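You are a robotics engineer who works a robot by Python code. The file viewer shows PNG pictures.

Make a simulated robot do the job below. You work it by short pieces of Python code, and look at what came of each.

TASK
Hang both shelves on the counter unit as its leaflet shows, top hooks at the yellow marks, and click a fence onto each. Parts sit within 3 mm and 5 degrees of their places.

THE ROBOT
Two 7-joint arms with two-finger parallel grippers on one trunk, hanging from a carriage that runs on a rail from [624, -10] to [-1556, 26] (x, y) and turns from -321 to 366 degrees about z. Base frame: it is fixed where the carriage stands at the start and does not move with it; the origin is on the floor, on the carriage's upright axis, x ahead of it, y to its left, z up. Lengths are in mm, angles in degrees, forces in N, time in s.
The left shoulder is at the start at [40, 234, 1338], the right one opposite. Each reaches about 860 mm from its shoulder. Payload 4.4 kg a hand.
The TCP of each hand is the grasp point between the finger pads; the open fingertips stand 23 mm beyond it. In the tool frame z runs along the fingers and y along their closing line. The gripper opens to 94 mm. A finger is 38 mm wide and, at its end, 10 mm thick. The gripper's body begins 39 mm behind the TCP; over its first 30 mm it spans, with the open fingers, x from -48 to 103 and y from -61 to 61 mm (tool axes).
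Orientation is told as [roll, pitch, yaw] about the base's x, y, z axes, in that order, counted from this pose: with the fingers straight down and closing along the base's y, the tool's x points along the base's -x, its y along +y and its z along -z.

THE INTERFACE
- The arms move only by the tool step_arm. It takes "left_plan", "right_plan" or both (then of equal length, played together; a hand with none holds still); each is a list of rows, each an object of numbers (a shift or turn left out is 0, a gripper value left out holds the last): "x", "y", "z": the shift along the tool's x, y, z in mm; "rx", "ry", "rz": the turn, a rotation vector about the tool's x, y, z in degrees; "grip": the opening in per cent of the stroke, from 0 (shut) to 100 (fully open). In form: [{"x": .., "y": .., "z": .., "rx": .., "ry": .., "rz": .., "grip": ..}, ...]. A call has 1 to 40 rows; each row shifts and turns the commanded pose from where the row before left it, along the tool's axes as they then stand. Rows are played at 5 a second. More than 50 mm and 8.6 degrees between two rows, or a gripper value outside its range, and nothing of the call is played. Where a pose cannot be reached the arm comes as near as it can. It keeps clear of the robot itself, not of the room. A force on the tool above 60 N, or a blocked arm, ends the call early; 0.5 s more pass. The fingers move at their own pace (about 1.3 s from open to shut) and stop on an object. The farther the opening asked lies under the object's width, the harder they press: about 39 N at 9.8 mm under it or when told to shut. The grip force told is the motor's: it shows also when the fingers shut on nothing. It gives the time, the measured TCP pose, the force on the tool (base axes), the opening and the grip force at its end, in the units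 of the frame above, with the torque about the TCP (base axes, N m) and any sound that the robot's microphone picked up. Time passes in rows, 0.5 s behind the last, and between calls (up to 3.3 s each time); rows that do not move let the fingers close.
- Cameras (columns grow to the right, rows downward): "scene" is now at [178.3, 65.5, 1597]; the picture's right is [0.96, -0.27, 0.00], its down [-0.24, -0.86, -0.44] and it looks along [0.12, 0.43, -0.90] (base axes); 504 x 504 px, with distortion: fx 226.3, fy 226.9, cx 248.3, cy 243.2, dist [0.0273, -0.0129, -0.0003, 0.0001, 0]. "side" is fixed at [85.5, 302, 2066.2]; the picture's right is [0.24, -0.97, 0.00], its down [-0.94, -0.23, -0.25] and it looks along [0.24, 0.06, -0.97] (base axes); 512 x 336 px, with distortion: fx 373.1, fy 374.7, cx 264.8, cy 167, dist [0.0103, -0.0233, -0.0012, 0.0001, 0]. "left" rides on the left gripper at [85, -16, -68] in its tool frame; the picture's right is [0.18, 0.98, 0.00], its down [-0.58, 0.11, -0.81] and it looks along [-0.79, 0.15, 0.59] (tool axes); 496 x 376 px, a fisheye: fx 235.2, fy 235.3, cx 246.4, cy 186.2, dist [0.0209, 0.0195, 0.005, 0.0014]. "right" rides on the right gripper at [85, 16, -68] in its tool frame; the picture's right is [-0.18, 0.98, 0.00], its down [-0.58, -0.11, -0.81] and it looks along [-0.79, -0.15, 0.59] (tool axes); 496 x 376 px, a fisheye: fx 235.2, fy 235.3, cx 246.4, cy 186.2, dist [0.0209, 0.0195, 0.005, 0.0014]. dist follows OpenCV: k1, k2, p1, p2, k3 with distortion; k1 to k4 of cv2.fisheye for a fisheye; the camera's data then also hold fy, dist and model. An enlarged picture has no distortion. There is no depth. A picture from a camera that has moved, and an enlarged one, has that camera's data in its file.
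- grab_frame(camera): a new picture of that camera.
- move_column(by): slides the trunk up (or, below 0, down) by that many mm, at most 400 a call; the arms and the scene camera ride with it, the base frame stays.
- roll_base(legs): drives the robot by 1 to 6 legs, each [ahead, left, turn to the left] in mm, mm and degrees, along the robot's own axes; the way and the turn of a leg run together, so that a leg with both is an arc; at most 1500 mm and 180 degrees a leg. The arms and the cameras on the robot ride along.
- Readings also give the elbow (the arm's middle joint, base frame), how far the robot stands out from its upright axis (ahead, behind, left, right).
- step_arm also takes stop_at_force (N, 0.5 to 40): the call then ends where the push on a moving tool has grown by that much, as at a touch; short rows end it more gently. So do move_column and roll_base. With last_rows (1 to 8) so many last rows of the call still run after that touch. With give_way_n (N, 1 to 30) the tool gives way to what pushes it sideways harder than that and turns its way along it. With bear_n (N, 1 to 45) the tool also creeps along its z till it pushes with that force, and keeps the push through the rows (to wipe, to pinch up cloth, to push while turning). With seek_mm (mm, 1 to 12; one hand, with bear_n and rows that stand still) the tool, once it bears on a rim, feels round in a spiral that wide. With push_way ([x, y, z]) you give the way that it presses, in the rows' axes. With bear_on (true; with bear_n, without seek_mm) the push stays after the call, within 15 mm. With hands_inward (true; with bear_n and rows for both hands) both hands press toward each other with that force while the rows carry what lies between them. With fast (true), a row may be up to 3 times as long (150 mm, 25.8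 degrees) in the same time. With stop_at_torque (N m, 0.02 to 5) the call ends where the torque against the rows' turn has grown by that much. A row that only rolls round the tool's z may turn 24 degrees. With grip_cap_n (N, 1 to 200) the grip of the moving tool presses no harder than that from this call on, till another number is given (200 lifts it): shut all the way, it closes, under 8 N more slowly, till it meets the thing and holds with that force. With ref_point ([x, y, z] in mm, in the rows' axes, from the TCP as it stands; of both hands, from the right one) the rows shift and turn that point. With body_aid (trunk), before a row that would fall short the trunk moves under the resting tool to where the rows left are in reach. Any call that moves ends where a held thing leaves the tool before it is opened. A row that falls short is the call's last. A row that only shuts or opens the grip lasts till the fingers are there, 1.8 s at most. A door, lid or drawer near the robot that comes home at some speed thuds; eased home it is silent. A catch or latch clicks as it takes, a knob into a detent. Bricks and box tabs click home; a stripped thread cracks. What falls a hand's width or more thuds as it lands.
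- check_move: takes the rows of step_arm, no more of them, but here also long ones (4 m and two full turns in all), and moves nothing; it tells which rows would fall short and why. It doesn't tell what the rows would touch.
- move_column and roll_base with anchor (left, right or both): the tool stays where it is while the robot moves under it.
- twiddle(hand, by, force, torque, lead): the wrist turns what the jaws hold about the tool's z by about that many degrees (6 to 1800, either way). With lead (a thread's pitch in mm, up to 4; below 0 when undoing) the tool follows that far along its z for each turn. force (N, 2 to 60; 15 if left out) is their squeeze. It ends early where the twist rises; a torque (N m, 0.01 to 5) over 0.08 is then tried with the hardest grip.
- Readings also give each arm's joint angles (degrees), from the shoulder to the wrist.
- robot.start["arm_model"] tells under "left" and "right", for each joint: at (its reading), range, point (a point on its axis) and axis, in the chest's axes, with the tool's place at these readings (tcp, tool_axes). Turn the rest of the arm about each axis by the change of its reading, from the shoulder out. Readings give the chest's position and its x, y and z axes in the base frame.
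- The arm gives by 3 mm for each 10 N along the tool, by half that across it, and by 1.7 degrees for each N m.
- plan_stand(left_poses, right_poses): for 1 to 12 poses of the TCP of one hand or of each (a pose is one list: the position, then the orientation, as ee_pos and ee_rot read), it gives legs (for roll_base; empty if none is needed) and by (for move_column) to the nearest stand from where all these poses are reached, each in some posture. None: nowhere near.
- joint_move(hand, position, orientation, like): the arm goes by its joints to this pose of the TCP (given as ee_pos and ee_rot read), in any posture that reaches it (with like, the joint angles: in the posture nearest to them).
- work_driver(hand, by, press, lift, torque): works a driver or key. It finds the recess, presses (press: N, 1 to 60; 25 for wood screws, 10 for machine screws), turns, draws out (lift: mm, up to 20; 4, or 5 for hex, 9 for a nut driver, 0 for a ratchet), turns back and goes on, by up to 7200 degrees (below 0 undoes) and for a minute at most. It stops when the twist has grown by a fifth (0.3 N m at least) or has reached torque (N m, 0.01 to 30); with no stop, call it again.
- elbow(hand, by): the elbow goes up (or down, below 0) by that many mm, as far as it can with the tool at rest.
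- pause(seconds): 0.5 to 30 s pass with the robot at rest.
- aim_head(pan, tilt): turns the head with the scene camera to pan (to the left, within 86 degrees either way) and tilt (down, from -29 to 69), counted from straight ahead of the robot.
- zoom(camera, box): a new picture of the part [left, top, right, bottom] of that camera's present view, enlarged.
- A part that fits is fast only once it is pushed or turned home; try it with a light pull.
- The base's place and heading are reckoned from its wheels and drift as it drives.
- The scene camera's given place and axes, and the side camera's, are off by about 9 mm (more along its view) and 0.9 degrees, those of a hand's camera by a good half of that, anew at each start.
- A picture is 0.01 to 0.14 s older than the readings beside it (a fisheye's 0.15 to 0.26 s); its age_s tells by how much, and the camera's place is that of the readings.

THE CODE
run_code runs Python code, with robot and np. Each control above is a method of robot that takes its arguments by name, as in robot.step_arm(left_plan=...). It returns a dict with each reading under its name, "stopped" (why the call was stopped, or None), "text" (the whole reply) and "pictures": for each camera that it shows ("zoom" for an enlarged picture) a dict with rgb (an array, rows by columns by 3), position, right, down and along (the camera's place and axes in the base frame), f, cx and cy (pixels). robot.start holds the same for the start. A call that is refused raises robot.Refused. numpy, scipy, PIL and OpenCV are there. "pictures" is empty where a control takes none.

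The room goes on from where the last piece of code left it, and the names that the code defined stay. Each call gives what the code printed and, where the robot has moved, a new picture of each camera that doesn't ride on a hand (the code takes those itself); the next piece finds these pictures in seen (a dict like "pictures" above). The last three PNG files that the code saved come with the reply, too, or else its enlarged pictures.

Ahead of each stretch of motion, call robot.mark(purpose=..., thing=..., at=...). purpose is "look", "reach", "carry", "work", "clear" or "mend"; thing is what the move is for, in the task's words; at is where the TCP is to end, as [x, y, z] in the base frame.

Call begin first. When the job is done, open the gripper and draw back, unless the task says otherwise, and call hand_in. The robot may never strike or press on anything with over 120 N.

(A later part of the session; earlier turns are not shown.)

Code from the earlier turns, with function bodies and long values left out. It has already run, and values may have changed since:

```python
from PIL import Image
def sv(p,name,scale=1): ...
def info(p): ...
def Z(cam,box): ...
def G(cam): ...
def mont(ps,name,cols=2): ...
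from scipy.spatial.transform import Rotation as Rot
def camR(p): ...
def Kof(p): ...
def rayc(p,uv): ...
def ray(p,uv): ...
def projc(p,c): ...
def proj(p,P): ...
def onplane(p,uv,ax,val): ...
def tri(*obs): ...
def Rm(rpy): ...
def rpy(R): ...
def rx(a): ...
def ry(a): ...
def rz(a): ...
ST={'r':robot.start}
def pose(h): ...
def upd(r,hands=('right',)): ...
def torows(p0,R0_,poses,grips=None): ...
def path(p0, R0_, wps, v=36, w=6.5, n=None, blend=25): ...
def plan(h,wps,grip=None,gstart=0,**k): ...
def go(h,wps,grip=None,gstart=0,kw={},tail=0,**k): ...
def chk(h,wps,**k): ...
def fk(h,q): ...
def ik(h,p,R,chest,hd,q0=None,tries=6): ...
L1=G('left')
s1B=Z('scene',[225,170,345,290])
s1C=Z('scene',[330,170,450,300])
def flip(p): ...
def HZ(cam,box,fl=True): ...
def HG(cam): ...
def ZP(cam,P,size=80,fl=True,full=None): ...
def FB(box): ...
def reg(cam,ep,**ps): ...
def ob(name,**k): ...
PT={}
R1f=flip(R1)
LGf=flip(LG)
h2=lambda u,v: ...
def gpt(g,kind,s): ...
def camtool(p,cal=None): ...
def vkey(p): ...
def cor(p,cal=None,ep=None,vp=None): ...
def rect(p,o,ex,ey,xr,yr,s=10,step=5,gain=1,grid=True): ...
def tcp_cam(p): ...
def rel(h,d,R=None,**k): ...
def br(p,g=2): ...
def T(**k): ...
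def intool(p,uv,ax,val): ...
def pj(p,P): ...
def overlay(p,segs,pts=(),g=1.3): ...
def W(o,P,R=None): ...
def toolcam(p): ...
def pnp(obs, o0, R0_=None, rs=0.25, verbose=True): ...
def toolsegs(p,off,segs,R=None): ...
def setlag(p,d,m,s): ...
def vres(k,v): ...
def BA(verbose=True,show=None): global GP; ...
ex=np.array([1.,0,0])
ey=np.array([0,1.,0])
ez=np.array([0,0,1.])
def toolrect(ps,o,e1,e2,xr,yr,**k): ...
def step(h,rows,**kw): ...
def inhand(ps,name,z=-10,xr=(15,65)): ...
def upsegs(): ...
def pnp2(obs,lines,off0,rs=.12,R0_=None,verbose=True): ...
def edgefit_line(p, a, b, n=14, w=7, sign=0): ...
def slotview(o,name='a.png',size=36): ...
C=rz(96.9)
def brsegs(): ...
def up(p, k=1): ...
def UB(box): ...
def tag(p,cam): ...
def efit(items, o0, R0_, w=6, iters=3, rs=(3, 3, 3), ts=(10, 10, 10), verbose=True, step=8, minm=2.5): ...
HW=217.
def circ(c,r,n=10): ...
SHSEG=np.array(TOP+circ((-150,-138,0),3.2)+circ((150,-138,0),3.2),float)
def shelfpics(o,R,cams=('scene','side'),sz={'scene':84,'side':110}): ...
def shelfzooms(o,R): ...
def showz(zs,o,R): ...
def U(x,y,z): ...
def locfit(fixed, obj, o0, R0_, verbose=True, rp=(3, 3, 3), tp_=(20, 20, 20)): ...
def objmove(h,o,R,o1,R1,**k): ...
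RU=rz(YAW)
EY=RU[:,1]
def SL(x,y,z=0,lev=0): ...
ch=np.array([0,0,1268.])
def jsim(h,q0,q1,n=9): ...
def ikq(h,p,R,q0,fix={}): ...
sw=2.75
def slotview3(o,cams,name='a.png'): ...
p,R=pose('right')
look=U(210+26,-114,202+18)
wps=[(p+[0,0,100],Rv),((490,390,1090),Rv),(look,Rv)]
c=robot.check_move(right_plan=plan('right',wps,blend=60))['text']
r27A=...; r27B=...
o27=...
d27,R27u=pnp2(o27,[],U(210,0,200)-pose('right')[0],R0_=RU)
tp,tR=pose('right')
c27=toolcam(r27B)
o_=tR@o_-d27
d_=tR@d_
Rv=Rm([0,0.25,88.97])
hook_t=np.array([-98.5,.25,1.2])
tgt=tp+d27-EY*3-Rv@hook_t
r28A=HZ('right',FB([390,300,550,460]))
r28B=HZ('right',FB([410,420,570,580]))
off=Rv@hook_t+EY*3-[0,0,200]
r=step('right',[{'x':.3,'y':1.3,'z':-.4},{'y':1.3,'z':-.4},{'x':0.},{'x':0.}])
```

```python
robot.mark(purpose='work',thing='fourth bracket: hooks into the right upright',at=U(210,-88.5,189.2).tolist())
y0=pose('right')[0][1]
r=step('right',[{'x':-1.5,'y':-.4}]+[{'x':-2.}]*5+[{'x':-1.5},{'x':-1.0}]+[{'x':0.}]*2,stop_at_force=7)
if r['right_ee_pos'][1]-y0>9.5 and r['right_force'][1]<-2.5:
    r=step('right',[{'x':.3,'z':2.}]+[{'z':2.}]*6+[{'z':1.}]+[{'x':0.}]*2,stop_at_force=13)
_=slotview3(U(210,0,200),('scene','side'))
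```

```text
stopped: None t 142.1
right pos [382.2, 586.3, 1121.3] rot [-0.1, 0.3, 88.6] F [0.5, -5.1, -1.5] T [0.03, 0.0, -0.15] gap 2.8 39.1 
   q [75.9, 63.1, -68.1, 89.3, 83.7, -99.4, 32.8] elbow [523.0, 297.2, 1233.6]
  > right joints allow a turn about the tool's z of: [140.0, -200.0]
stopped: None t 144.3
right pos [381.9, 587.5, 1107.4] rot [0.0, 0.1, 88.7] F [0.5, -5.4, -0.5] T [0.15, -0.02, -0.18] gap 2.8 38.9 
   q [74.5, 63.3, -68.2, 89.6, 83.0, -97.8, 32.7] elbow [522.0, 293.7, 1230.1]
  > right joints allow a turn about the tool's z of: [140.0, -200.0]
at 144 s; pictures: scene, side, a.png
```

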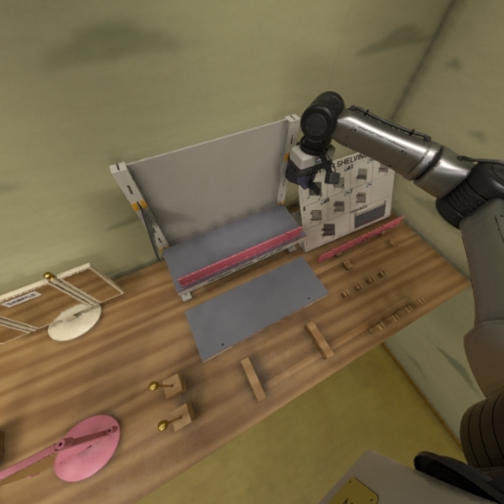

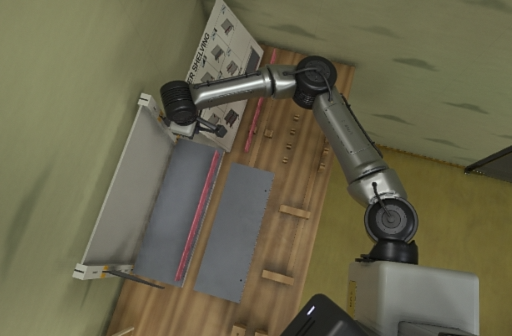

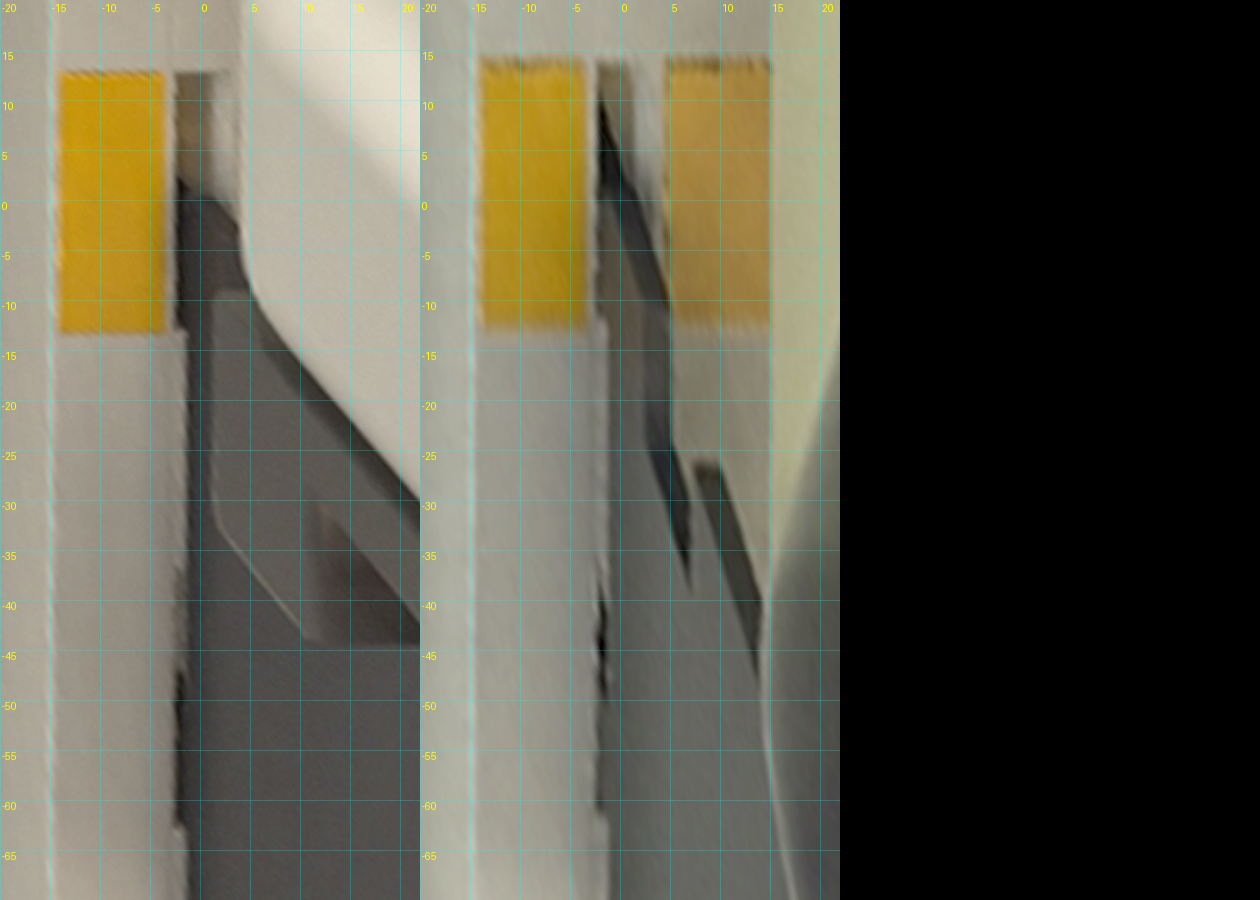

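```python
r=step('right',[{'z':1.5,'x':.3},{'z':1.5},{'x':0.},{'x':0.}])
y0=r['right_ee_pos'][1]
r=step('right',[{'z':-3.2,'x':1.5},{'x':1.5},{'x':1.0},{'x':0.},{'x':0.}])
oF2=(PT['farBL']+PT['farBR'])/2;v=PT['farR']-PT['farL'];yF=np.degrees(np.arctan2(v[1],v[0]));RF2=rz(yF);print(oF2,yF,PT['f2Ltop'],PT['f2Rtop'])
TILT=4
def handpose(h,o,R,c=0.,dz=0.):
    s=1 if h=='right' else -1
    return o+R@[s*(237+c),-80.4,-4+dz],R@ry(s*TILT)@Rm([0,0,180 if s>0 else 0])
for h in('left','right'):
    print(h,rpy(handpose(h,oF2,RF2)[1]),handpose(h,oF2,RF2)[1][:,2])
    for nm,o in dict(pick=oF2,mid=oF2+[0,-15,335],hover=U(0,-2,240),place=U(0,-2,205)).items():
        p,R=handpose(h,o,RF2);q,e=ikq(h,p,R,[65,45,-85,95,80,-80,140 if h=='left' else -50] if h=='right' else [65,40,-85,95,80,-80,140])
        print(nm,p.round(),q.round(),round(e,1),(C@fk(h,q)[2][3]+ch).round())
print(np.array(ST['r']['left_joint angles']))
```

```text
stopped: None t 145.2
right pos [382.1, 587.4, 1107.2] rot [0.0, 0.0, 88.8] F [0.9, -7.0, 6.7] T [0.18, -0.01, -0.06] gap 2.8 39.0 
   q [74.4, 63.3, -68.2, 89.7, 82.9, -97.6, 32.7] elbow [525.0, 296.8, 1228.4]
  > right joints allow a turn about the tool's z of: [140.0, -200.0]
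stopped: None t 146.3
right pos [382.6, 586.2, 1107.5] rot [0.1, -0.1, 88.5] F [1.5, 5.2, -0.7] T [0.09, 0.01, -0.15] gap 2.8 38.9 
   q [74.3, 63.5, -68.1, 90.1, 83.0, -97.7, 33.1] elbow [524.1, 295.6, 1228.0]
  > right joints allow a turn about the tool's z of: [140.0, -200.0]
[161.6  500.1  825.48] -0.9998107516419551 [433.39 464.66 836.08] [830.34 455.23 839.08]
left [ 0. -4. -1.] [ 0.07 -0.   -1.  ]
pick [-77. 424. 821.] [  7. -21. -10.  94. 164. 105.  91.] 0.0 [-106.  102.  928.]
mid [ -77.  409. 1156.] [ 17. -23. -24. 130. 159. 115.  94.] 127.8 [-96. 158. 952.]
hover [ -64.  599. 1156.] [ 54. -23.  -9.  75. 164. 115.  97.] 71.4 [-123.  323. 1092.]
place [ -64.  599. 1121.] [ 51. -23.  -9.  75. 164. 115.  97.] 59.5 [-122.  314. 1077.]
right [  0.  -4. 179.] [-0.07  0.   -1.  ]
pick [397. 416. 821.] [ 50.  74. -92. 103.  71. -52. -47.] 0.0 [ 565.  209. 1183.]
mid [ 397.  401. 1156.] [ 79.  91. -70. 125.  98. -95. -48.] 0.0 [ 597.  137. 1274.]
hover [ 410.  590. 1156.] [ 84.  66. -73.  85.  90. -99. -63.] 0.0 [ 532.  288. 1258.]
place [ 410.  590. 1121.] [ 81.  66. -74.  86.  89. -95. -63.] 0.0 [ 534.  285. 1247.]
[-12.  120.5  20.5 131.  117.1 -75.6  46.2]
at 146 s; pictures: scene, side
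```

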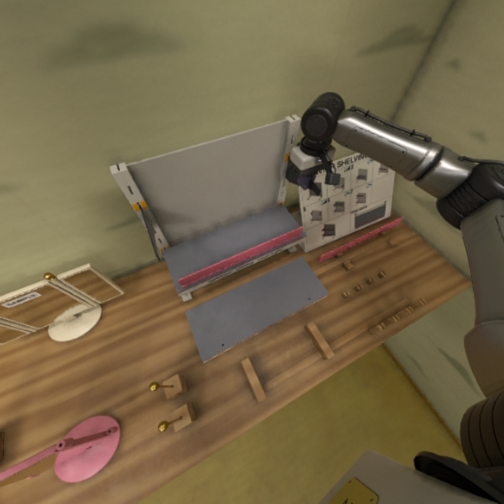

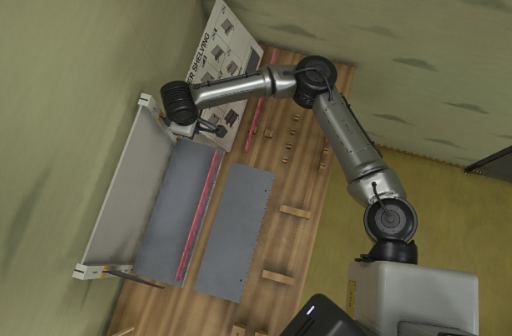

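```python
for nm,o in dict(above=oF2+[0,0,220],pick=oF2,mid=oF2+[0,-15,335],hover=U(0,-2,240)).items():
    p,R=handpose('left',o,RF2);seen_=[]
    for e,c,q,el in ik('left',p,R,ch,96.9,tries=12):
        if e<2 and el[2]>1100 and not any(np.abs(q-s).max()<15 for s in seen_): seen_.append(q);print(nm,round(c,2),q.round(),el.round())
l5=HG('left');sv(flip(l5),'a.png',2)
```

```text
above 0.03 [ 88.  24. -99. 112.  86. -78.  -9.] [-402.  349. 1253.]
above 0.05 [ 72.  24. -81. 112.  77. -94. -12.] [-400.  334. 1165.]
above 0.15 [ 87.  24. -97. 112. -95.  79. 171.] [-403.  348. 1244.]
above 0.16 [  72.   24.  -80.  112. -104.   95.  168.] [-400.  334. 1163.]
mid 0.04 [104.  25. -97. 116. 101. -80.  -8.] [-406.  338. 1348.]
mid 0.15 [ 115.   22. -110.  116.  -72.   68.  168.] [-390.  324. 1410.]
hover 0.06 [ 88.   9. -77.  70.  86. -98. -38.] [-311.  380. 1261.]
hover 0.08 [ 103.    9. -104.   70.  -71.   81.  140.] [-309.  372. 1345.]
at 146 s; pictures: a.png
```

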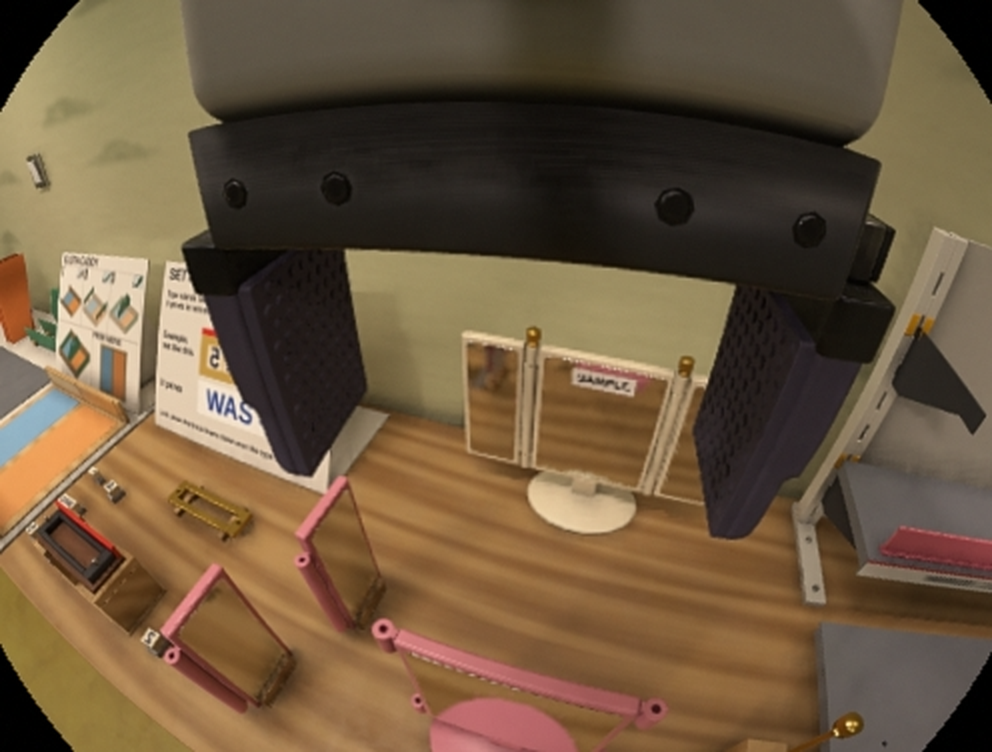

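```python
l5f=tag(flip(l5),'left');l5f['flipped']=True;L1['flipped']=False;LGf['ep']=1
sP=tag(Z('scene',[0,395,130,504]),'scene');sv(sP,'a.png',1.5)
pkR=tri((cor(s1B),(782-504,413)),(cor(L1),(186,8)),(cor(l5f),h2(652,709)));pkL=tri((cor(s1B),(732-504,195)),(cor(L1),(296,41)),(cor(l5f),h2(386,631)));print(pkR,pkL)
smp=tri((cor(s1C if 'cam' in s1C else tag(s1C,'scene')),(400,938-504)),(cor(R1f|{'ep':1}),h2(436,620)));print('sample mirror corner',smp)
OBST=[np.array([-142.4,331.2,984.]),np.array([-142.9,260.7,986.])]+list(np.linspace(pkR[0],pkL[0],6))
def segd(P,a,b):
    t=np.clip((P-a)@(b-a)/((b-a)@(b-a)),0,1);return np.linalg.norm(P-a-t*(b-a))
def clear(h,q):
    pts=fk(h,q)[2]@C.T+ch;return [round(min(segd(P,pts[3],pts[5]),segd(P,pts[1],pts[3]))) for P in OBST[:4]]
p,R=handpose('left',oF2,RF2,c=6)
for q1_ in(50,60,70,80,90,100):
    q,e=ikq('left',p,R,[q1_,24,-100,92,75,-55,-10],{0:q1_});print(q.round(),round(e,1),(C@fk('left',q)[2][3]+ch).round(),clear('left',q))
```

```text
(array([-294.19,  315.41, 1013.66]), array([0.86, 3.24, 2.45])) (array([-456.46,  315.68, 1022.42]), array([1.21, 3.39, 2.49]))
sample mirror corner (array([-201.23,  654.5 , 1020.73]), array([3.26, 3.26]))
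[ 50.  22. -85.  95.  54. -80. -25.] 0.0 [-379.  274. 1039.] [61, 123, 9, 17]
[ 60.  21. -98.  95.  61. -71. -19.] 0.0 [-382.  306. 1084.] [72, 136, 48, 50]
[  70.   19. -112.   95.   68.  -61.  -14.] 0.0 [-371.  336. 1133.] [81, 147, 86, 94]
[  80.   14. -126.   95.   75.  -49.   -9.] 0.0 [-343.  363. 1186.] [89, 156, 126, 140]
[  90.    4. -143.   95.   84.  -34.   -4.] 0.0 [-288.  383. 1243.] [96, 163, 168, 188]
[  92.    0. -147.   95.   87.  -29.   -4.] 0.3 [-269.  386. 1257.] [98, 164, 178, 200]
at 146 s; pictures: a.png
```

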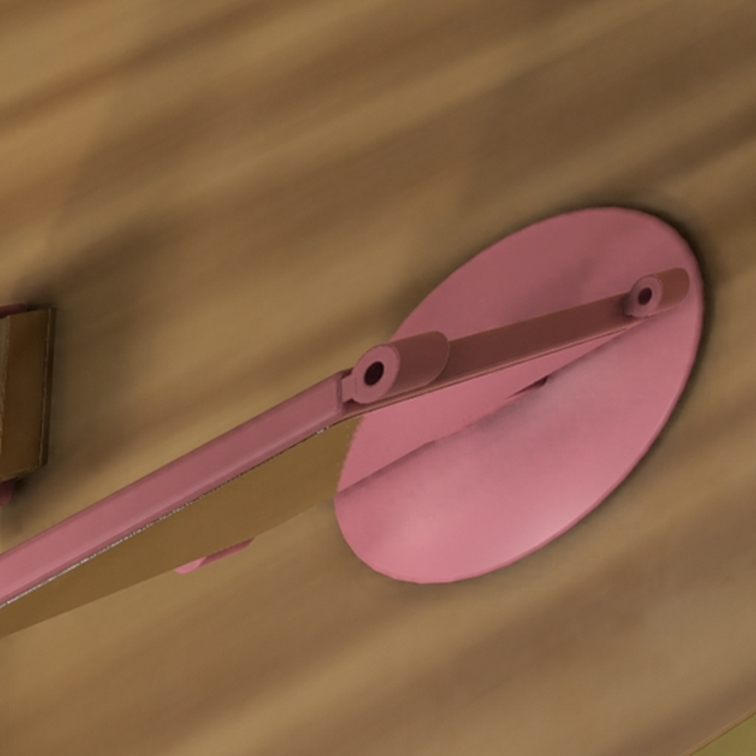

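```python
robot.mark(purpose='clear',thing='fourth bracket',at=[382,586,1180])
r=step('right',[{'x':-1.3},{'grip':30}])
r=upd(robot.move_column(by=72),('right','left'));print(r['chest position'])
ch=np.array([0,0,1340.])
p,R=handpose('left',oF2,RF2,c=6)
for q1_ in(50,60,70,80):
    q,e=ikq('left',p,R,[q1_,24,-100,92,75,-55,-10],{0:q1_});print(q.round(),round(e,1),(C@fk('left',q)[2][3]+ch).round(),clear('left',q))
pA,RA=handpose('left',oF2,RF2,c=8,dz=290)
for q1_ in(85,95,105):
    q,e=ikq('left',pA,RA,[q1_,24,-110,110,85,-65,-10],{0:q1_});print(q.round(),round(e,1),(C@fk('left',q)[2][3]+ch).round())
qL,e=ikq('left',pA,RA,[100,24,-110,110,85,-65,-10],{0:100})
jsim('left',np.array(r['left_joint angles']),qL,11)
```

```text
stopped: None t 147.2
right pos [382.5, 584.6, 1107.2] rot [0.2, 0.2, 88.9] F [0.4, -0.6, -0.1] T [-0.01, -0.02, 0.02] gap 27.9 0.0 
   q [74.3, 63.4, -68.1, 89.8, 83.3, -97.8, 32.5] elbow [524.1, 295.6, 1228.0]
  > right joints allow a turn about the tool's z of: [140.0, -200.0]
stopped: None t 148.6
right pos [381.8, 583.9, 1177.9] rot [0.2, 0.4, 89.0] F [-0.4, 0.0, -0.3] T [-0.03, -0.02, 0.03] gap 27.9 0.1 
   q [75.3, 63.5, -69.6, 89.7, 83.8, -97.3, 32.5] elbow [524.9, 294.7, 1303.4]
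left pos [-379.0, 306.1, 1301.1] rot [0.1, -0.1, 96.8] F [-1.0, 0.8, -0.1] T [0.02, 0.02, -0.02] gap 94.2 0.1 
   q [-11.9, 120.5, 20.4, 131.0, 117.1, -75.5, 46.2] elbow [-560.6, 41.6, 1532.5]
[0.7, 0.4, 1341.8]
[ 50.  19. -93.  84.  54. -68. -26.] 0.0 [-360.  277. 1104.] [66, 127, 56, 67]
[  60.   17. -109.   84.   62.  -59.  -19.] 0.0 [-354.  313. 1148.] [78, 141, 90, 102]
[  70.   12. -125.   84.   71.  -47.  -13.] 0.0 [-330.  346. 1196.] [88, 153, 129, 145]
[  80.    2. -144.   84.   83.  -32.   -8.] 0.0 [-276.  374. 1250.] [96, 162, 172, 193]
[ 85.  25. -95. 113.  84. -81. -10.] 0.0 [-411.  343. 1306.]
[  95.   24. -107.  113.   89.  -70.   -9.] 0.0 [-402.  349. 1362.]
[ 105.   20. -119.  113.   95.  -59.  -10.] 0.0 [-379.  351. 1419.]
0.0 tcp [-380.  307. 1300.] tip [-380.  307. 1277.] cam [-389.  210. 1355.] wrist [-380.  307. 1462.] elbow [-561.   43. 1529.]
0.1 tcp [-418.  302. 1279.] tip [-415.  304. 1256.] cam [-430.  202. 1326.] wrist [-440.  291. 1439.] elbow [-588.    2. 1475.]
0.2 tcp [-432.  305. 1246.] tip [-426.  308. 1224.] cam [-451.  203. 1285.] wrist [-477.  286. 1400.] elbow [-606.  -14. 1411.]
0.3 tcp [-420.  320. 1208.] tip [-410.  324. 1188.] cam [-452.  218. 1238.] wrist [-486.  297. 1354.] elbow [-613.   -5. 1347.]
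0.4 tcp [-382.  345. 1176.] tip [-370.  348. 1157.] cam [-431.  246. 1196.] wrist [-467.  323. 1313.] elbow [-610.   30. 1291.]
0.5 tcp [-325.  372. 1154.] tip [-312.  374. 1135.] cam [-392.  284. 1163.] wrist [-422.  358. 1283.] elbow [-596.   83. 1253.]
0.6 tcp [-257.  395. 1142.] tip [-243.  395. 1124.] cam [-342.  323. 1144.] wrist [-357.  393. 1269.] elbow [-572.  148. 1237.]
0.7 tcp [-189.  408. 1136.] tip [-176.  406. 1117.] cam [-289.  358. 1136.] wrist [-282.  418. 1268.] elbow [-539.  216. 1246.]
0.8 tcp [-132.  412. 1130.] tip [-121.  409. 1110.] cam [-241.  389. 1137.] wrist [-207.  429. 1272.] elbow [-497.  276. 1277.]
0.9 tcp [ -95.  414. 1120.] tip [ -88.  412. 1099.] cam [-204.  417. 1144.] wrist [-142.  429. 1275.] elbow [-447.  323. 1328.]
1.0 tcp [ -85.  424. 1111.] tip [ -83.  424. 1089.] cam [-183.  446. 1160.] wrist [ -96.  424. 1273.] elbow [-392.  350. 1390.]
at 149 s; pictures: scene, side
```

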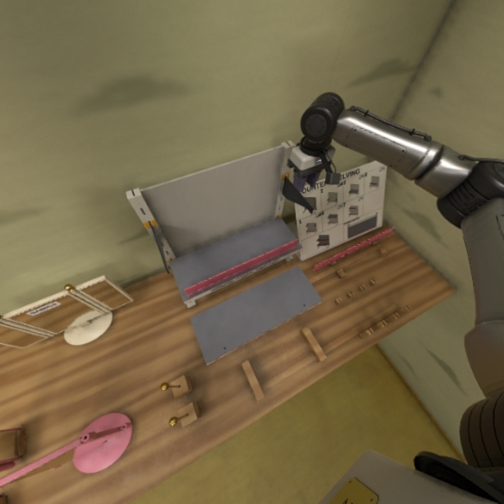

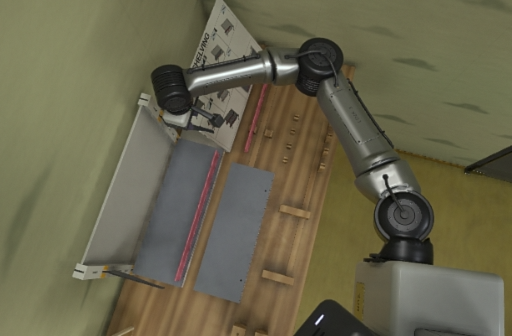

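```python
robot.mark(purpose='reach',thing='far shelf, left end',at=handpose('left',oF2,RF2)[0].tolist())
r=upd(robot.joint_move(hand='left',position=pA.tolist(),orientation=rpy(RA).tolist(),like=qL.tolist()),('left',))
def plan2(wl,wr,n=None,**k):
    n=n or max(len(plan('left',wl,**k)),len(plan('right',wr,**k)))
    return plan('left',wl,n=n,**k),plan('right',wr,n=n,**k)
pr,Rr=handpose('right',oF2,RF2,c=7,dz=150);pl,Rl=handpose('left',oF2,RF2,c=7,dz=150)
p,R=pose('right')
wr=[(p+[6,-120,-5],rz(35)@R),(pr+[0,0,70],Rr),(pr,Rr)];wl=[(pl,Rl)]
Lp,Rp=plan2(wl,wr,blend=50);Rp[3]['grip']=100.
print(robot.check_move(left_plan=Lp,right_plan=Rp)['text'])
```

```text
stopped: None t 155.1
left pos [-85.9, 423.3, 1111.2] rot [0.0, -3.9, -1.2] F [-0.3, -0.3, 0.1] T [0.04, -0.01, -0.01] gap 94.2 0.1 
   q [97.7, 22.6, -110.7, 112.8, 90.5, -67.1, -9.4] elbow [-394.1, 347.5, 1381.1]
every row is in reach
at 155 s; pictures: scene, side
```

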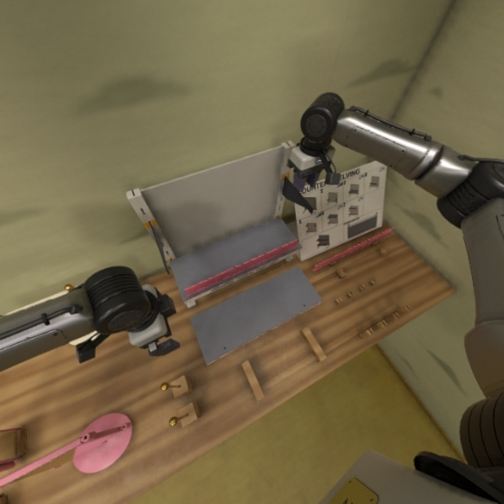

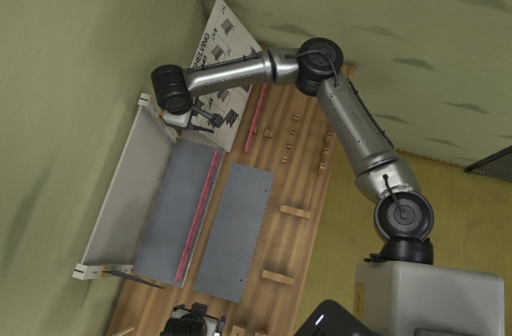

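```python
robot.mark(purpose='reach',thing='far shelf, both ends',at=handpose('right',oF2,RF2)[0].tolist())
pr,Rr=handpose('right',oF2,RF2,c=7,dz=95);pl,Rl=handpose('left',oF2,RF2,c=7,dz=95)
wr=[(p+[10,-160,-3],rz(45)@R),(pr+[0,0,70],Rr),(pr,Rr)];wl=[(pl,Rl)]
Lp,Rp=plan2(wl,wr,blend=45);Rp[3]['grip']=100.
Z0=[{'x':0.}]*2
def both(Lp,Rp,**kw): return upd(robot.step_arm(left_plan=Lp,right_plan=Rp,**kw),('left','right'))
r=both(Lp+Z0,Rp+Z0)
print(clear('left',np.array(r['left_joint angles'])))
gl_=HG('left');gr_=HG('right')
mont([flip(gl_),flip(gr_)],'a.png')
hz=[ZP('left',oF2+RF2@[-217,0,0],70,full=gl_),ZP('left',oF2+RF2@[-200,-150,0],80,full=gl_),ZP('right',oF2+RF2@[217,0,0],70,full=gr_),ZP('right',oF2+RF2@[200,-150,0],80,full=gr_)]
for i,p_ in enumerate(hz): tag(p_,'left' if i<2 else 'right')
mont([overlay(cor(p_),W(oF2,SHSEG,RF2)) for p_ in hz],'b.png')
```

```text
stopped: None t 159.2
left pos [-82.0, 423.4, 916.1] rot [0.0, -4.0, -1.0] F [0.1, 0.8, 0.2] T [-0.01, -0.03, 0.02] gap 94.2 0.1 
   q [78.9, 16.5, -120.7, 97.5, 73.4, -54.8, -9.5] elbow [-360.9, 356.1, 1254.9]
right pos [404.8, 417.6, 916.1] rot [0.1, -3.8, 179.0] F [-0.5, -0.4, 0.9] T [0.02, 0.01, 0.02] gap 94.0 0.0 
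   q [48.8, 76.5, -87.4, 105.4, 71.8, -54.6, -49.0] elbow [572.5, 199.3, 1264.6]
  > left joints allow a turn about the tool's z of: [160.0, -240.0]
  > right joints allow a turn about the tool's z of: [220.0, -120.0]
[140, 192, 181, 194]
at 159 s; pictures: scene, side, a.png, b.png
```

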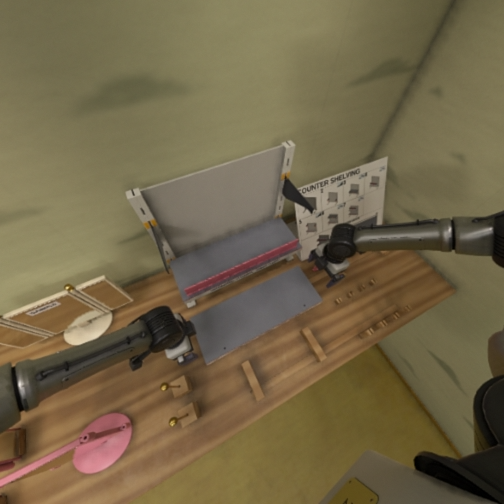

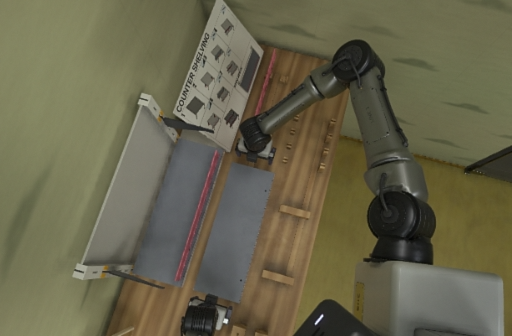

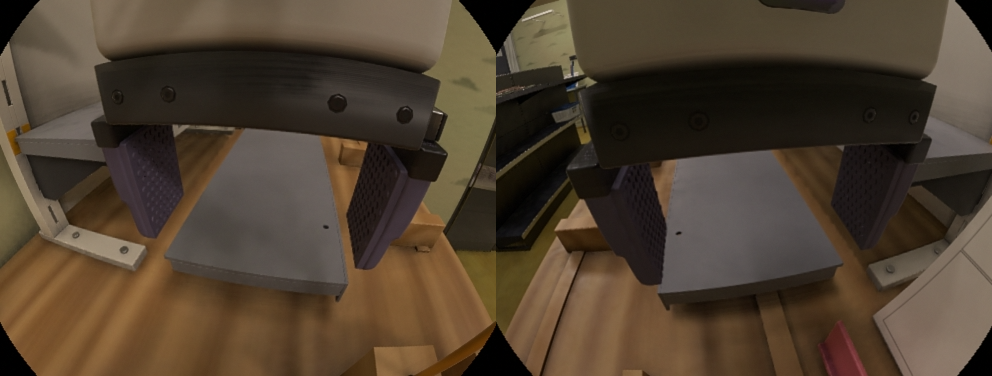

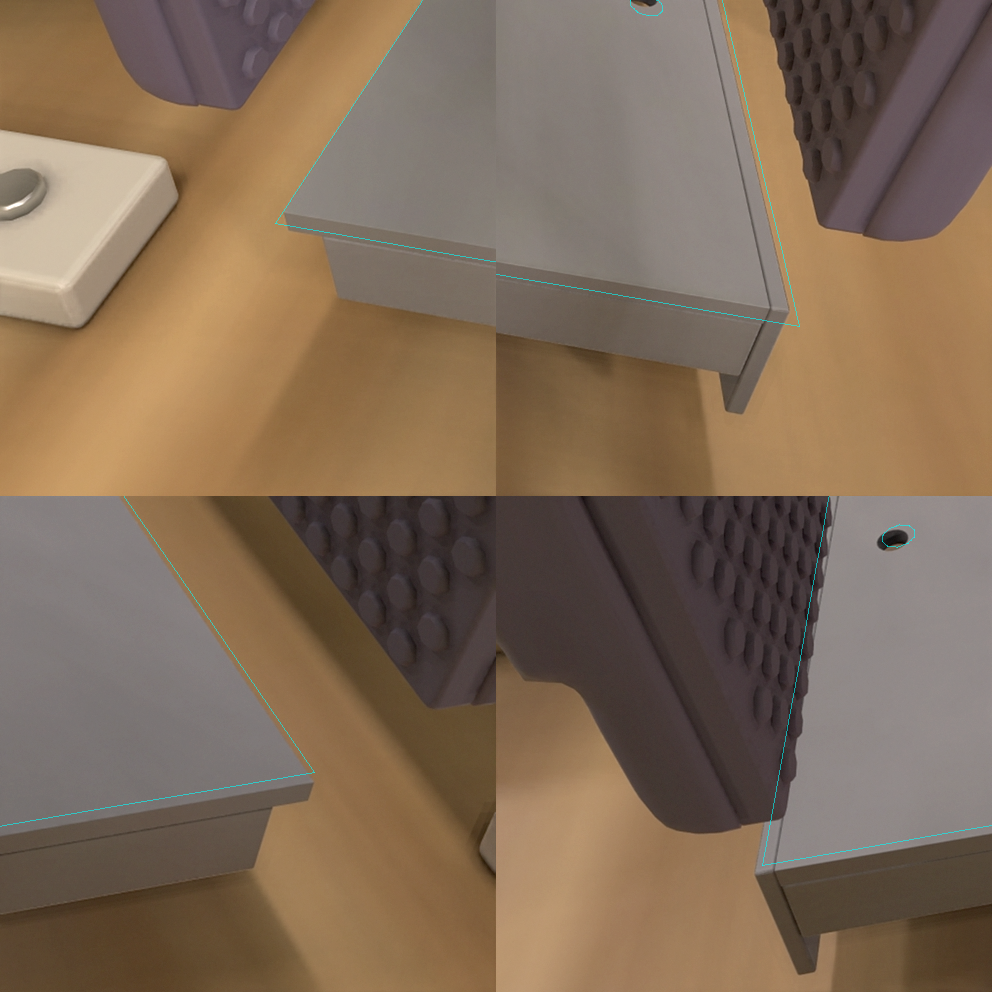

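```python
reg('left',1,h0=hz[0],h1=hz[1]);reg('right',1,h2_=hz[2],h3=hz[3])
hz4=tag(ZP('left',U(-210,-70,-125),80,full=gl_),'left');hz5=tag(ZP('left',oF2+RF2@[-150,-138,0],60,full=gl_),'left');hz6=tag(ZP('right',U(210,-100,-125),70,full=gr_),'right');hz7=tag(ZP('left',U(-210,0,-20),80,full=gl_),'left')
reg('left',1,h4=hz4,h5=hz5,h7=hz7);reg('right',1,h6=hz6)
mont([br(p_,1.3) for p_ in (hz4,hz5,hz6,hz7)],'a.png')
tl,Ql=pose('left');tr,Qr=pose('right')
dl,RLs=pnp2([(hz[0],(286,212),(-HW,0,0)),(hz[0],(341,298),(-HW,-5,-18)),(hz[1],(789,310),(-HW,-153,0)),(hz[1],(742,414),(-HW,-153,-28)),(hz[1],(739,374),(-HW,-150,-18))],[],oF2-tl,R0_=RF2)
dr,RRs=pnp2([(hz[2],(314,782),(HW,0,0)),(hz[2],(254,868),(HW,-5,-18)),(hz[3],(756,873),(HW,-153,0)),(hz[3],(893,540),(150,-138,0)),(hz[3],(798,975),(HW,-153,-28))],[],oF2-tr,R0_=RF2)
print('left end',tl+dl+RLs@[-HW,-80,0],oF2+RF2@[-HW,-80,0],'right end',tr+dr+RRs@[HW,-80,0],oF2+RF2@[HW,-80,0])
```

```text
offset [245.5   77.15 -93.04] in tool [-237.03   81.42  109.84] +- [0.16 0.27 0.49] rot [-0.1  -0.04  0.14] abs [163.5  500.55 823.06] 
 res [1, -1, -1, 0, 0, 0, 0, 0, -1, 1]
offset [-241.74   83.54  -91.82] in tool [-236.54  -79.5   107.59] +- [0.15 0.23 0.45] rot [-0.06  0.04 -0.02] abs [163.06 501.14 824.28] 
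 res [0, -1, 0, 1, -1, 0, 1, 0, 1, 0]
left end [-54.67 423.81 823.06] [-56.76 423.89 825.48] right end [378.6  417.27 824.21] [377.17 416.32 825.48]
at 159 s; pictures: a.png
```

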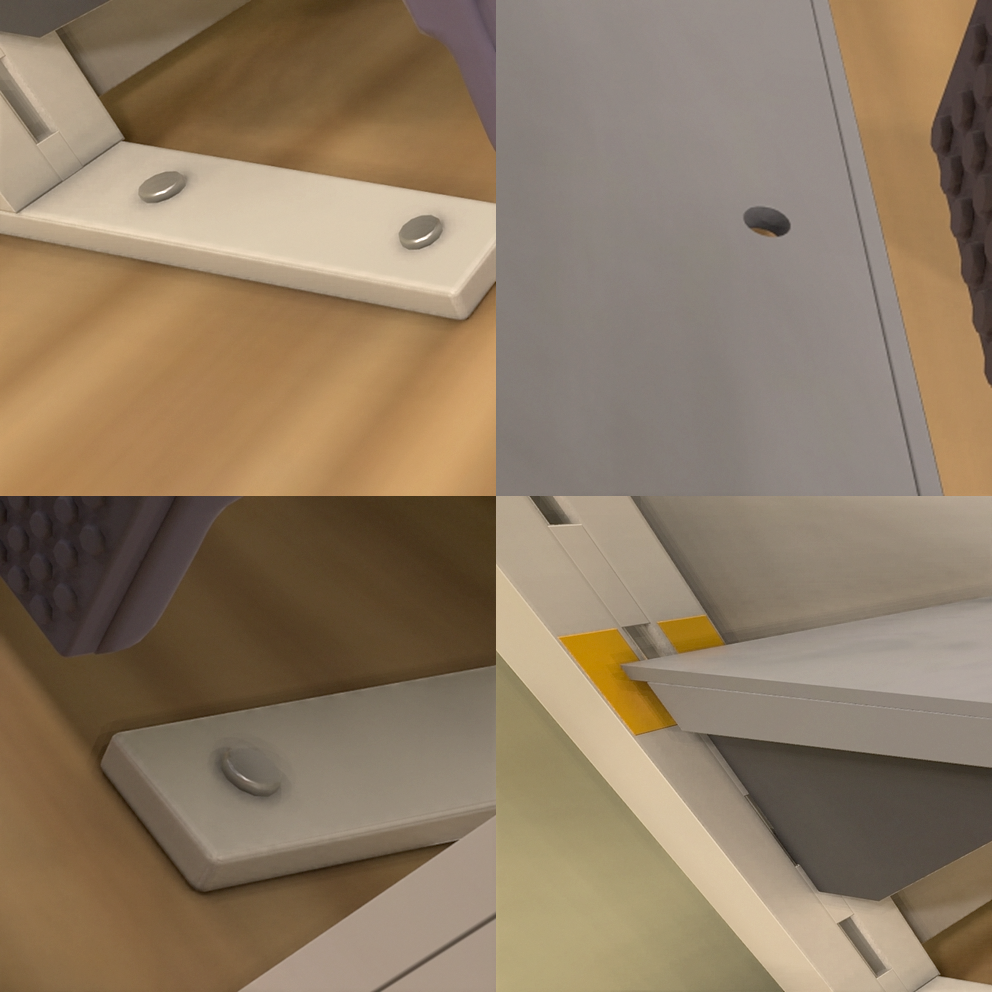

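```python
import inspect
print(Z0)
print(oF2,RF2,dl,dr,tl,tr)
print(pose('left'),pose('right'))
```

```text
[{'x': 0.0}, {'x': 0.0}]
[161.6  500.1  825.48] [[ 1.    0.02  0.  ]
 [-0.02  1.   -0.  ]
 [-0.    0.    1.  ]] [245.5   77.15 -93.04] [-241.74   83.54  -91.82] [-82.  423.4 916.1] [404.8 417.6 916.1]
(array([-82. , 423.4, 916.1]), array([[-1.  ,  0.02,  0.07],
       [ 0.02,  1.  , -0.  ],
       [-0.07,  0.  , -1.  ]])) (array([404.8, 417.6, 916.1]), array([[ 1.  , -0.02, -0.07],
       [-0.02, -1.  , -0.  ],
       [-0.07,  0.  , -1.  ]]))
at 159 s; pictures: none, as the robot has not moved
```

```python
gS=G('scene');gD=G('side');gL=G('left');gR=G('right')
mont([gS['rgb'],gD['rgb']],'a.png');mont([gL['rgb'],gR['rgb']],'b.png')
```

```text
at 159 s; pictures: a.png, b.png
```

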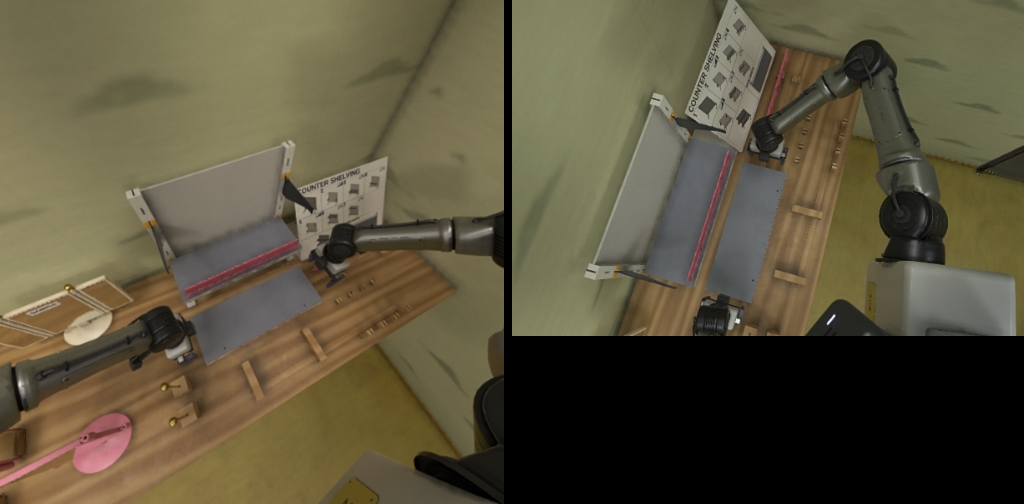

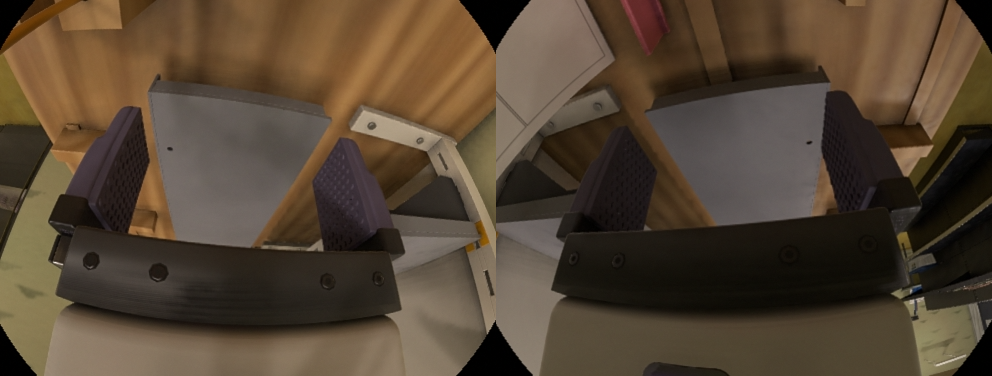

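```python
print(rpy(RLs) if 0 else Rot.from_matrix(RLs).as_euler('xyz',degrees=True),Rot.from_matrix(RRs).as_euler('xyz',degrees=True))
eL=tl+dl+RLs@[-217,-80.4,0];eR=tr+dr+RRs@[217,-80.4,0];print(eL,eR,np.linalg.norm(eR-eL))
pL=handpose('left',tl+dl,RLs,5)[0];pR=handpose('right',tr+dr,RRs,5)[0];print(pL,pR)
RLh=handpose('left',oF2,RF2)[1];RRh=handpose('right',oF2,RF2)[1]
Lp,Rp=plan2([(pL,RLh)],[(pR,RRh)],v=24)
print(len(Lp));print(robot.check_move(left_plan=Lp,right_plan=Rp)['text'])
# finger footprints
for h,p_,R_ in(('left',pL,RLh),('right',pR,RRh)):
    print(h,[ (p_+R_@[sx*19,sy*57,23]).round(1).tolist() for sx in(-1,1) for sy in(-1,1)])
    print(' body',[ (p_+R_@[sx,sy*61,-39]).round(1).tolist() for sx in(-48,103) for sy in(-1,1)])
print(ST['r']['text'])
```

```text
[-0.1  -0.04 -0.86] [-0.06  0.04 -1.02]
[-54.68 423.41 823.06] [378.59 416.87 824.21] 433.31860996685964
[-79.67 423.78 819.05] [403.58 416.42 820.19]
7
every row is in reach
left [[-60.1, 366.4, 797.4], [-58.1, 480.4, 797.4], [-98.0, 367.1, 794.8], [-96.0, 481.1, 794.8]]
 body [[-35.6, 362.0, 861.3], [-33.5, 484.0, 861.3], [-186.2, 364.6, 850.8], [-184.1, 486.6, 850.8]]
right [[384.0, 473.8, 798.6], [382.0, 359.8, 798.6], [421.9, 473.1, 795.9], [419.9, 359.1, 795.9]]
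 body [[359.5, 478.2, 862.4], [357.4, 356.2, 862.4], [510.1, 475.6, 851.9], [508.0, 353.6, 851.9]]
clock: 159.2
left_ee_pos: [-82.0, 423.4, 916.1]
left_ee_rot: [0.0, -4.0, -1.0]
left_force: [0.1, 0.8, 0.2]
left_mean force: [-0.44, 0.14, -0.13]
left_torque: [-0.01, -0.03, 0.02]
left_finger_gap: 94.2
left_finger_force: 0.1
left_joint angles: [78.9, 16.5, -120.7, 97.5, 73.4, -54.8, -9.5]
left_elbow: [-360.9, 356.1, 1254.9]
right_ee_pos: [404.8, 417.6, 916.1]
right_ee_rot: [0.1, -3.8, 179.0]
right_force: [-0.5, -0.4, 0.9]
right_mean force: [-0.24, 0.4, -0.22]
right_torque: [0.02, 0.01, 0.02]
right_finger_gap: 94.0
right_finger_force: 0.0
right_joint angles: [48.8, 76.5, -87.4, 105.4, 71.8, -54.6, -49.0]
right_elbow: [572.5, 199.3, 1264.6]
left joints allow a turn about the tool's z of: [160.0, -240.0]
right joints allow a turn about the tool's z of: [220.0, -120.0]
trunk travel left (down, up): [-479.0, 291.0]
robot x, y, heading: [1.9, 0.7, 96.9]
stands out: [494.0, 94.0, 389.0, 660.0]
chest position: [1.0, 0.3, 1341.3]
chest axes: [[-0.1196, 0.9928, -0.0001], [-0.9928, -0.1196, -0.0001], [-0.0001, 0.0, 1.0]]
head pan, tilt: [-34.9, 58.0]
at 159 s; pictures: scene, side
```

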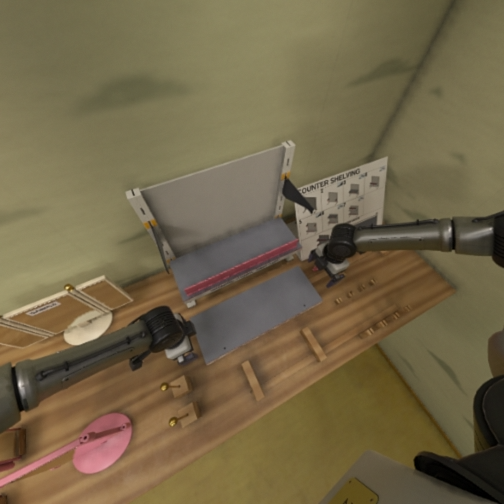

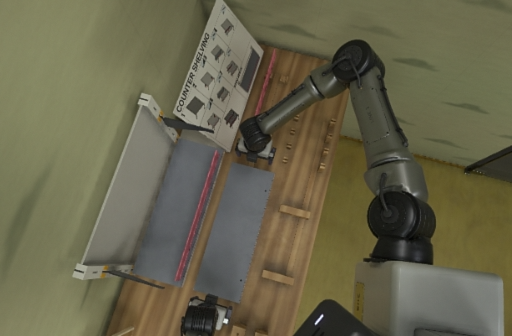

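```python
a=HZ('right',[90,0,370,190]);b=HZ('left',[30,0,310,190])
mont([br(a,1.2),br(b,1.2)],'a.png')
c=ZP('side',[400,420,800],90);d=ZP('scene',[400,420,800],80);e=ZP('scene',[-90,400,800],90);f_=ZP('side',[-90,400,800],90)
mont([br(c,1.2),br(d,1.2),br(e,1.2),br(f_,1.2)],'b.png')
```

```text
at 159 s; pictures: a.png, b.png
```

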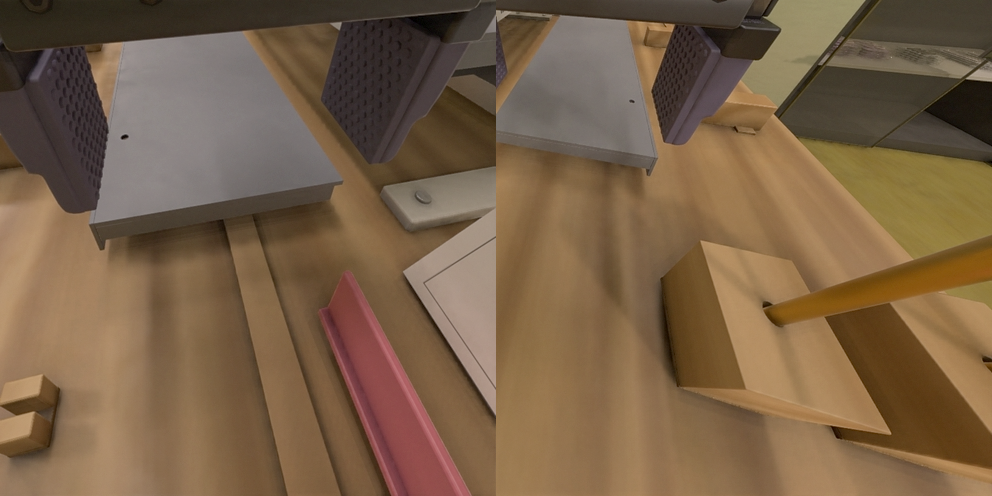

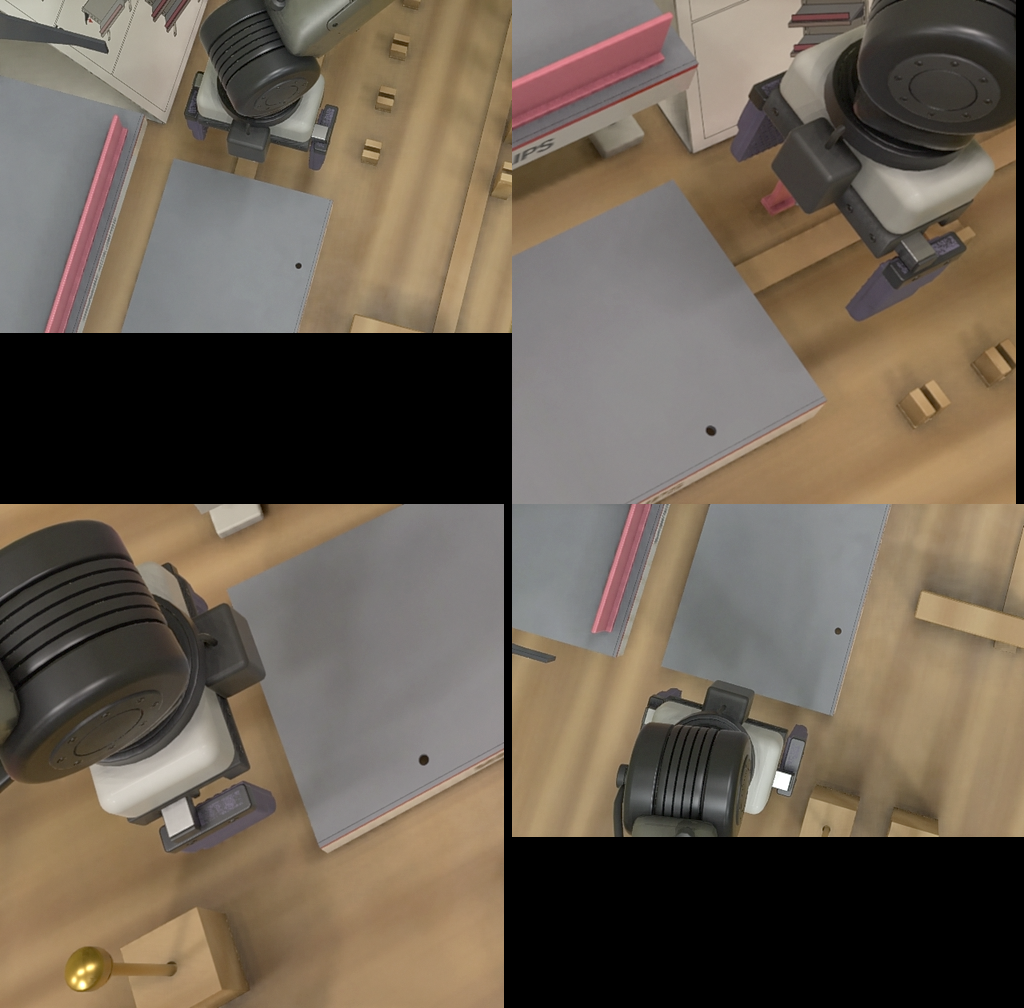

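```python
for pp,cam in((b,'left'),(a,'right'),(c,'side'),(d,'scene'),(e,'scene'),(f_,'side')): tag(pp,cam)
print(tri((cor(b),(205,241)),(cor(f_),(306,282))))
print(tri((cor(b),(297,260)),(cor(f_),(347,294))))
print(tri((cor(b),(205,241)),(cor(e),(200,405))))
print('fence end',onplane(cor(a),(347,271),2,839),onplane(cor(a),(319,314),2,802))
print('leaflet corner',onplane(cor(a),(403,272),2,783), tri((cor(a),(403,272)),(cor(c),(168,123))))
```

```text
(array([-113.49,  347.18,  840.11]), array([1.2, 1.2]))
(array([-114.73,  310.95,  846.94]), array([3.03, 3.03]))
(array([-118.86,  350.88,  850.2 ]), array([0.79, 0.79]))
fence end [432.42 461.1  839.  ] [433.88 454.32 802.  ]
leaflet corner [419.53 520.45 783.  ] (array([421.12, 517.46, 787.76]), array([0.11, 0.11]))
at 159 s; pictures: none, as the robot has not moved
```

```python
robot.mark(purpose='reach',thing='second shelf',at=[float(v) for v in pR])
Lp,Rp=plan2([(pL+[-.5,0,0],RLh)],[(pR+[.5,0,0],RRh)],v=24)
r=both(Lp+Z0,Rp+Z0,stop_at_force=10)
gL=HG('left');gR=HG('right');mont([gL,gR],'a.png')
```

```text
stopped: None t 163.7
left pos [-80.0, 424.3, 818.1] rot [0.0, -4.0, -1.0] F [-0.4, 0.8, 0.3] T [0.0, 0.03, 0.0] gap 94.2 0.0 
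   q [68.1, 11.9, -123.0, 82.3, 70.2, -48.3, -14.5] elbow [-329.0, 342.3, 1189.1]
right pos [404.4, 417.3, 821.0] rot [-0.2, -4.2, 179.0] F [0.2, 0.4, 0.0] T [-0.01, 0.02, -0.02] gap 94.0 0.1 
   q [41.4, 67.2, -89.3, 91.5, 69.6, -44.7, -51.2] elbow [545.7, 221.6, 1215.5]
  > left joints allow a turn about the tool's z of: [160.0, -240.0]
  > right joints allow a turn about the tool's z of: [230.0, -120.0]
at 164 s; pictures: scene, side, a.png
```

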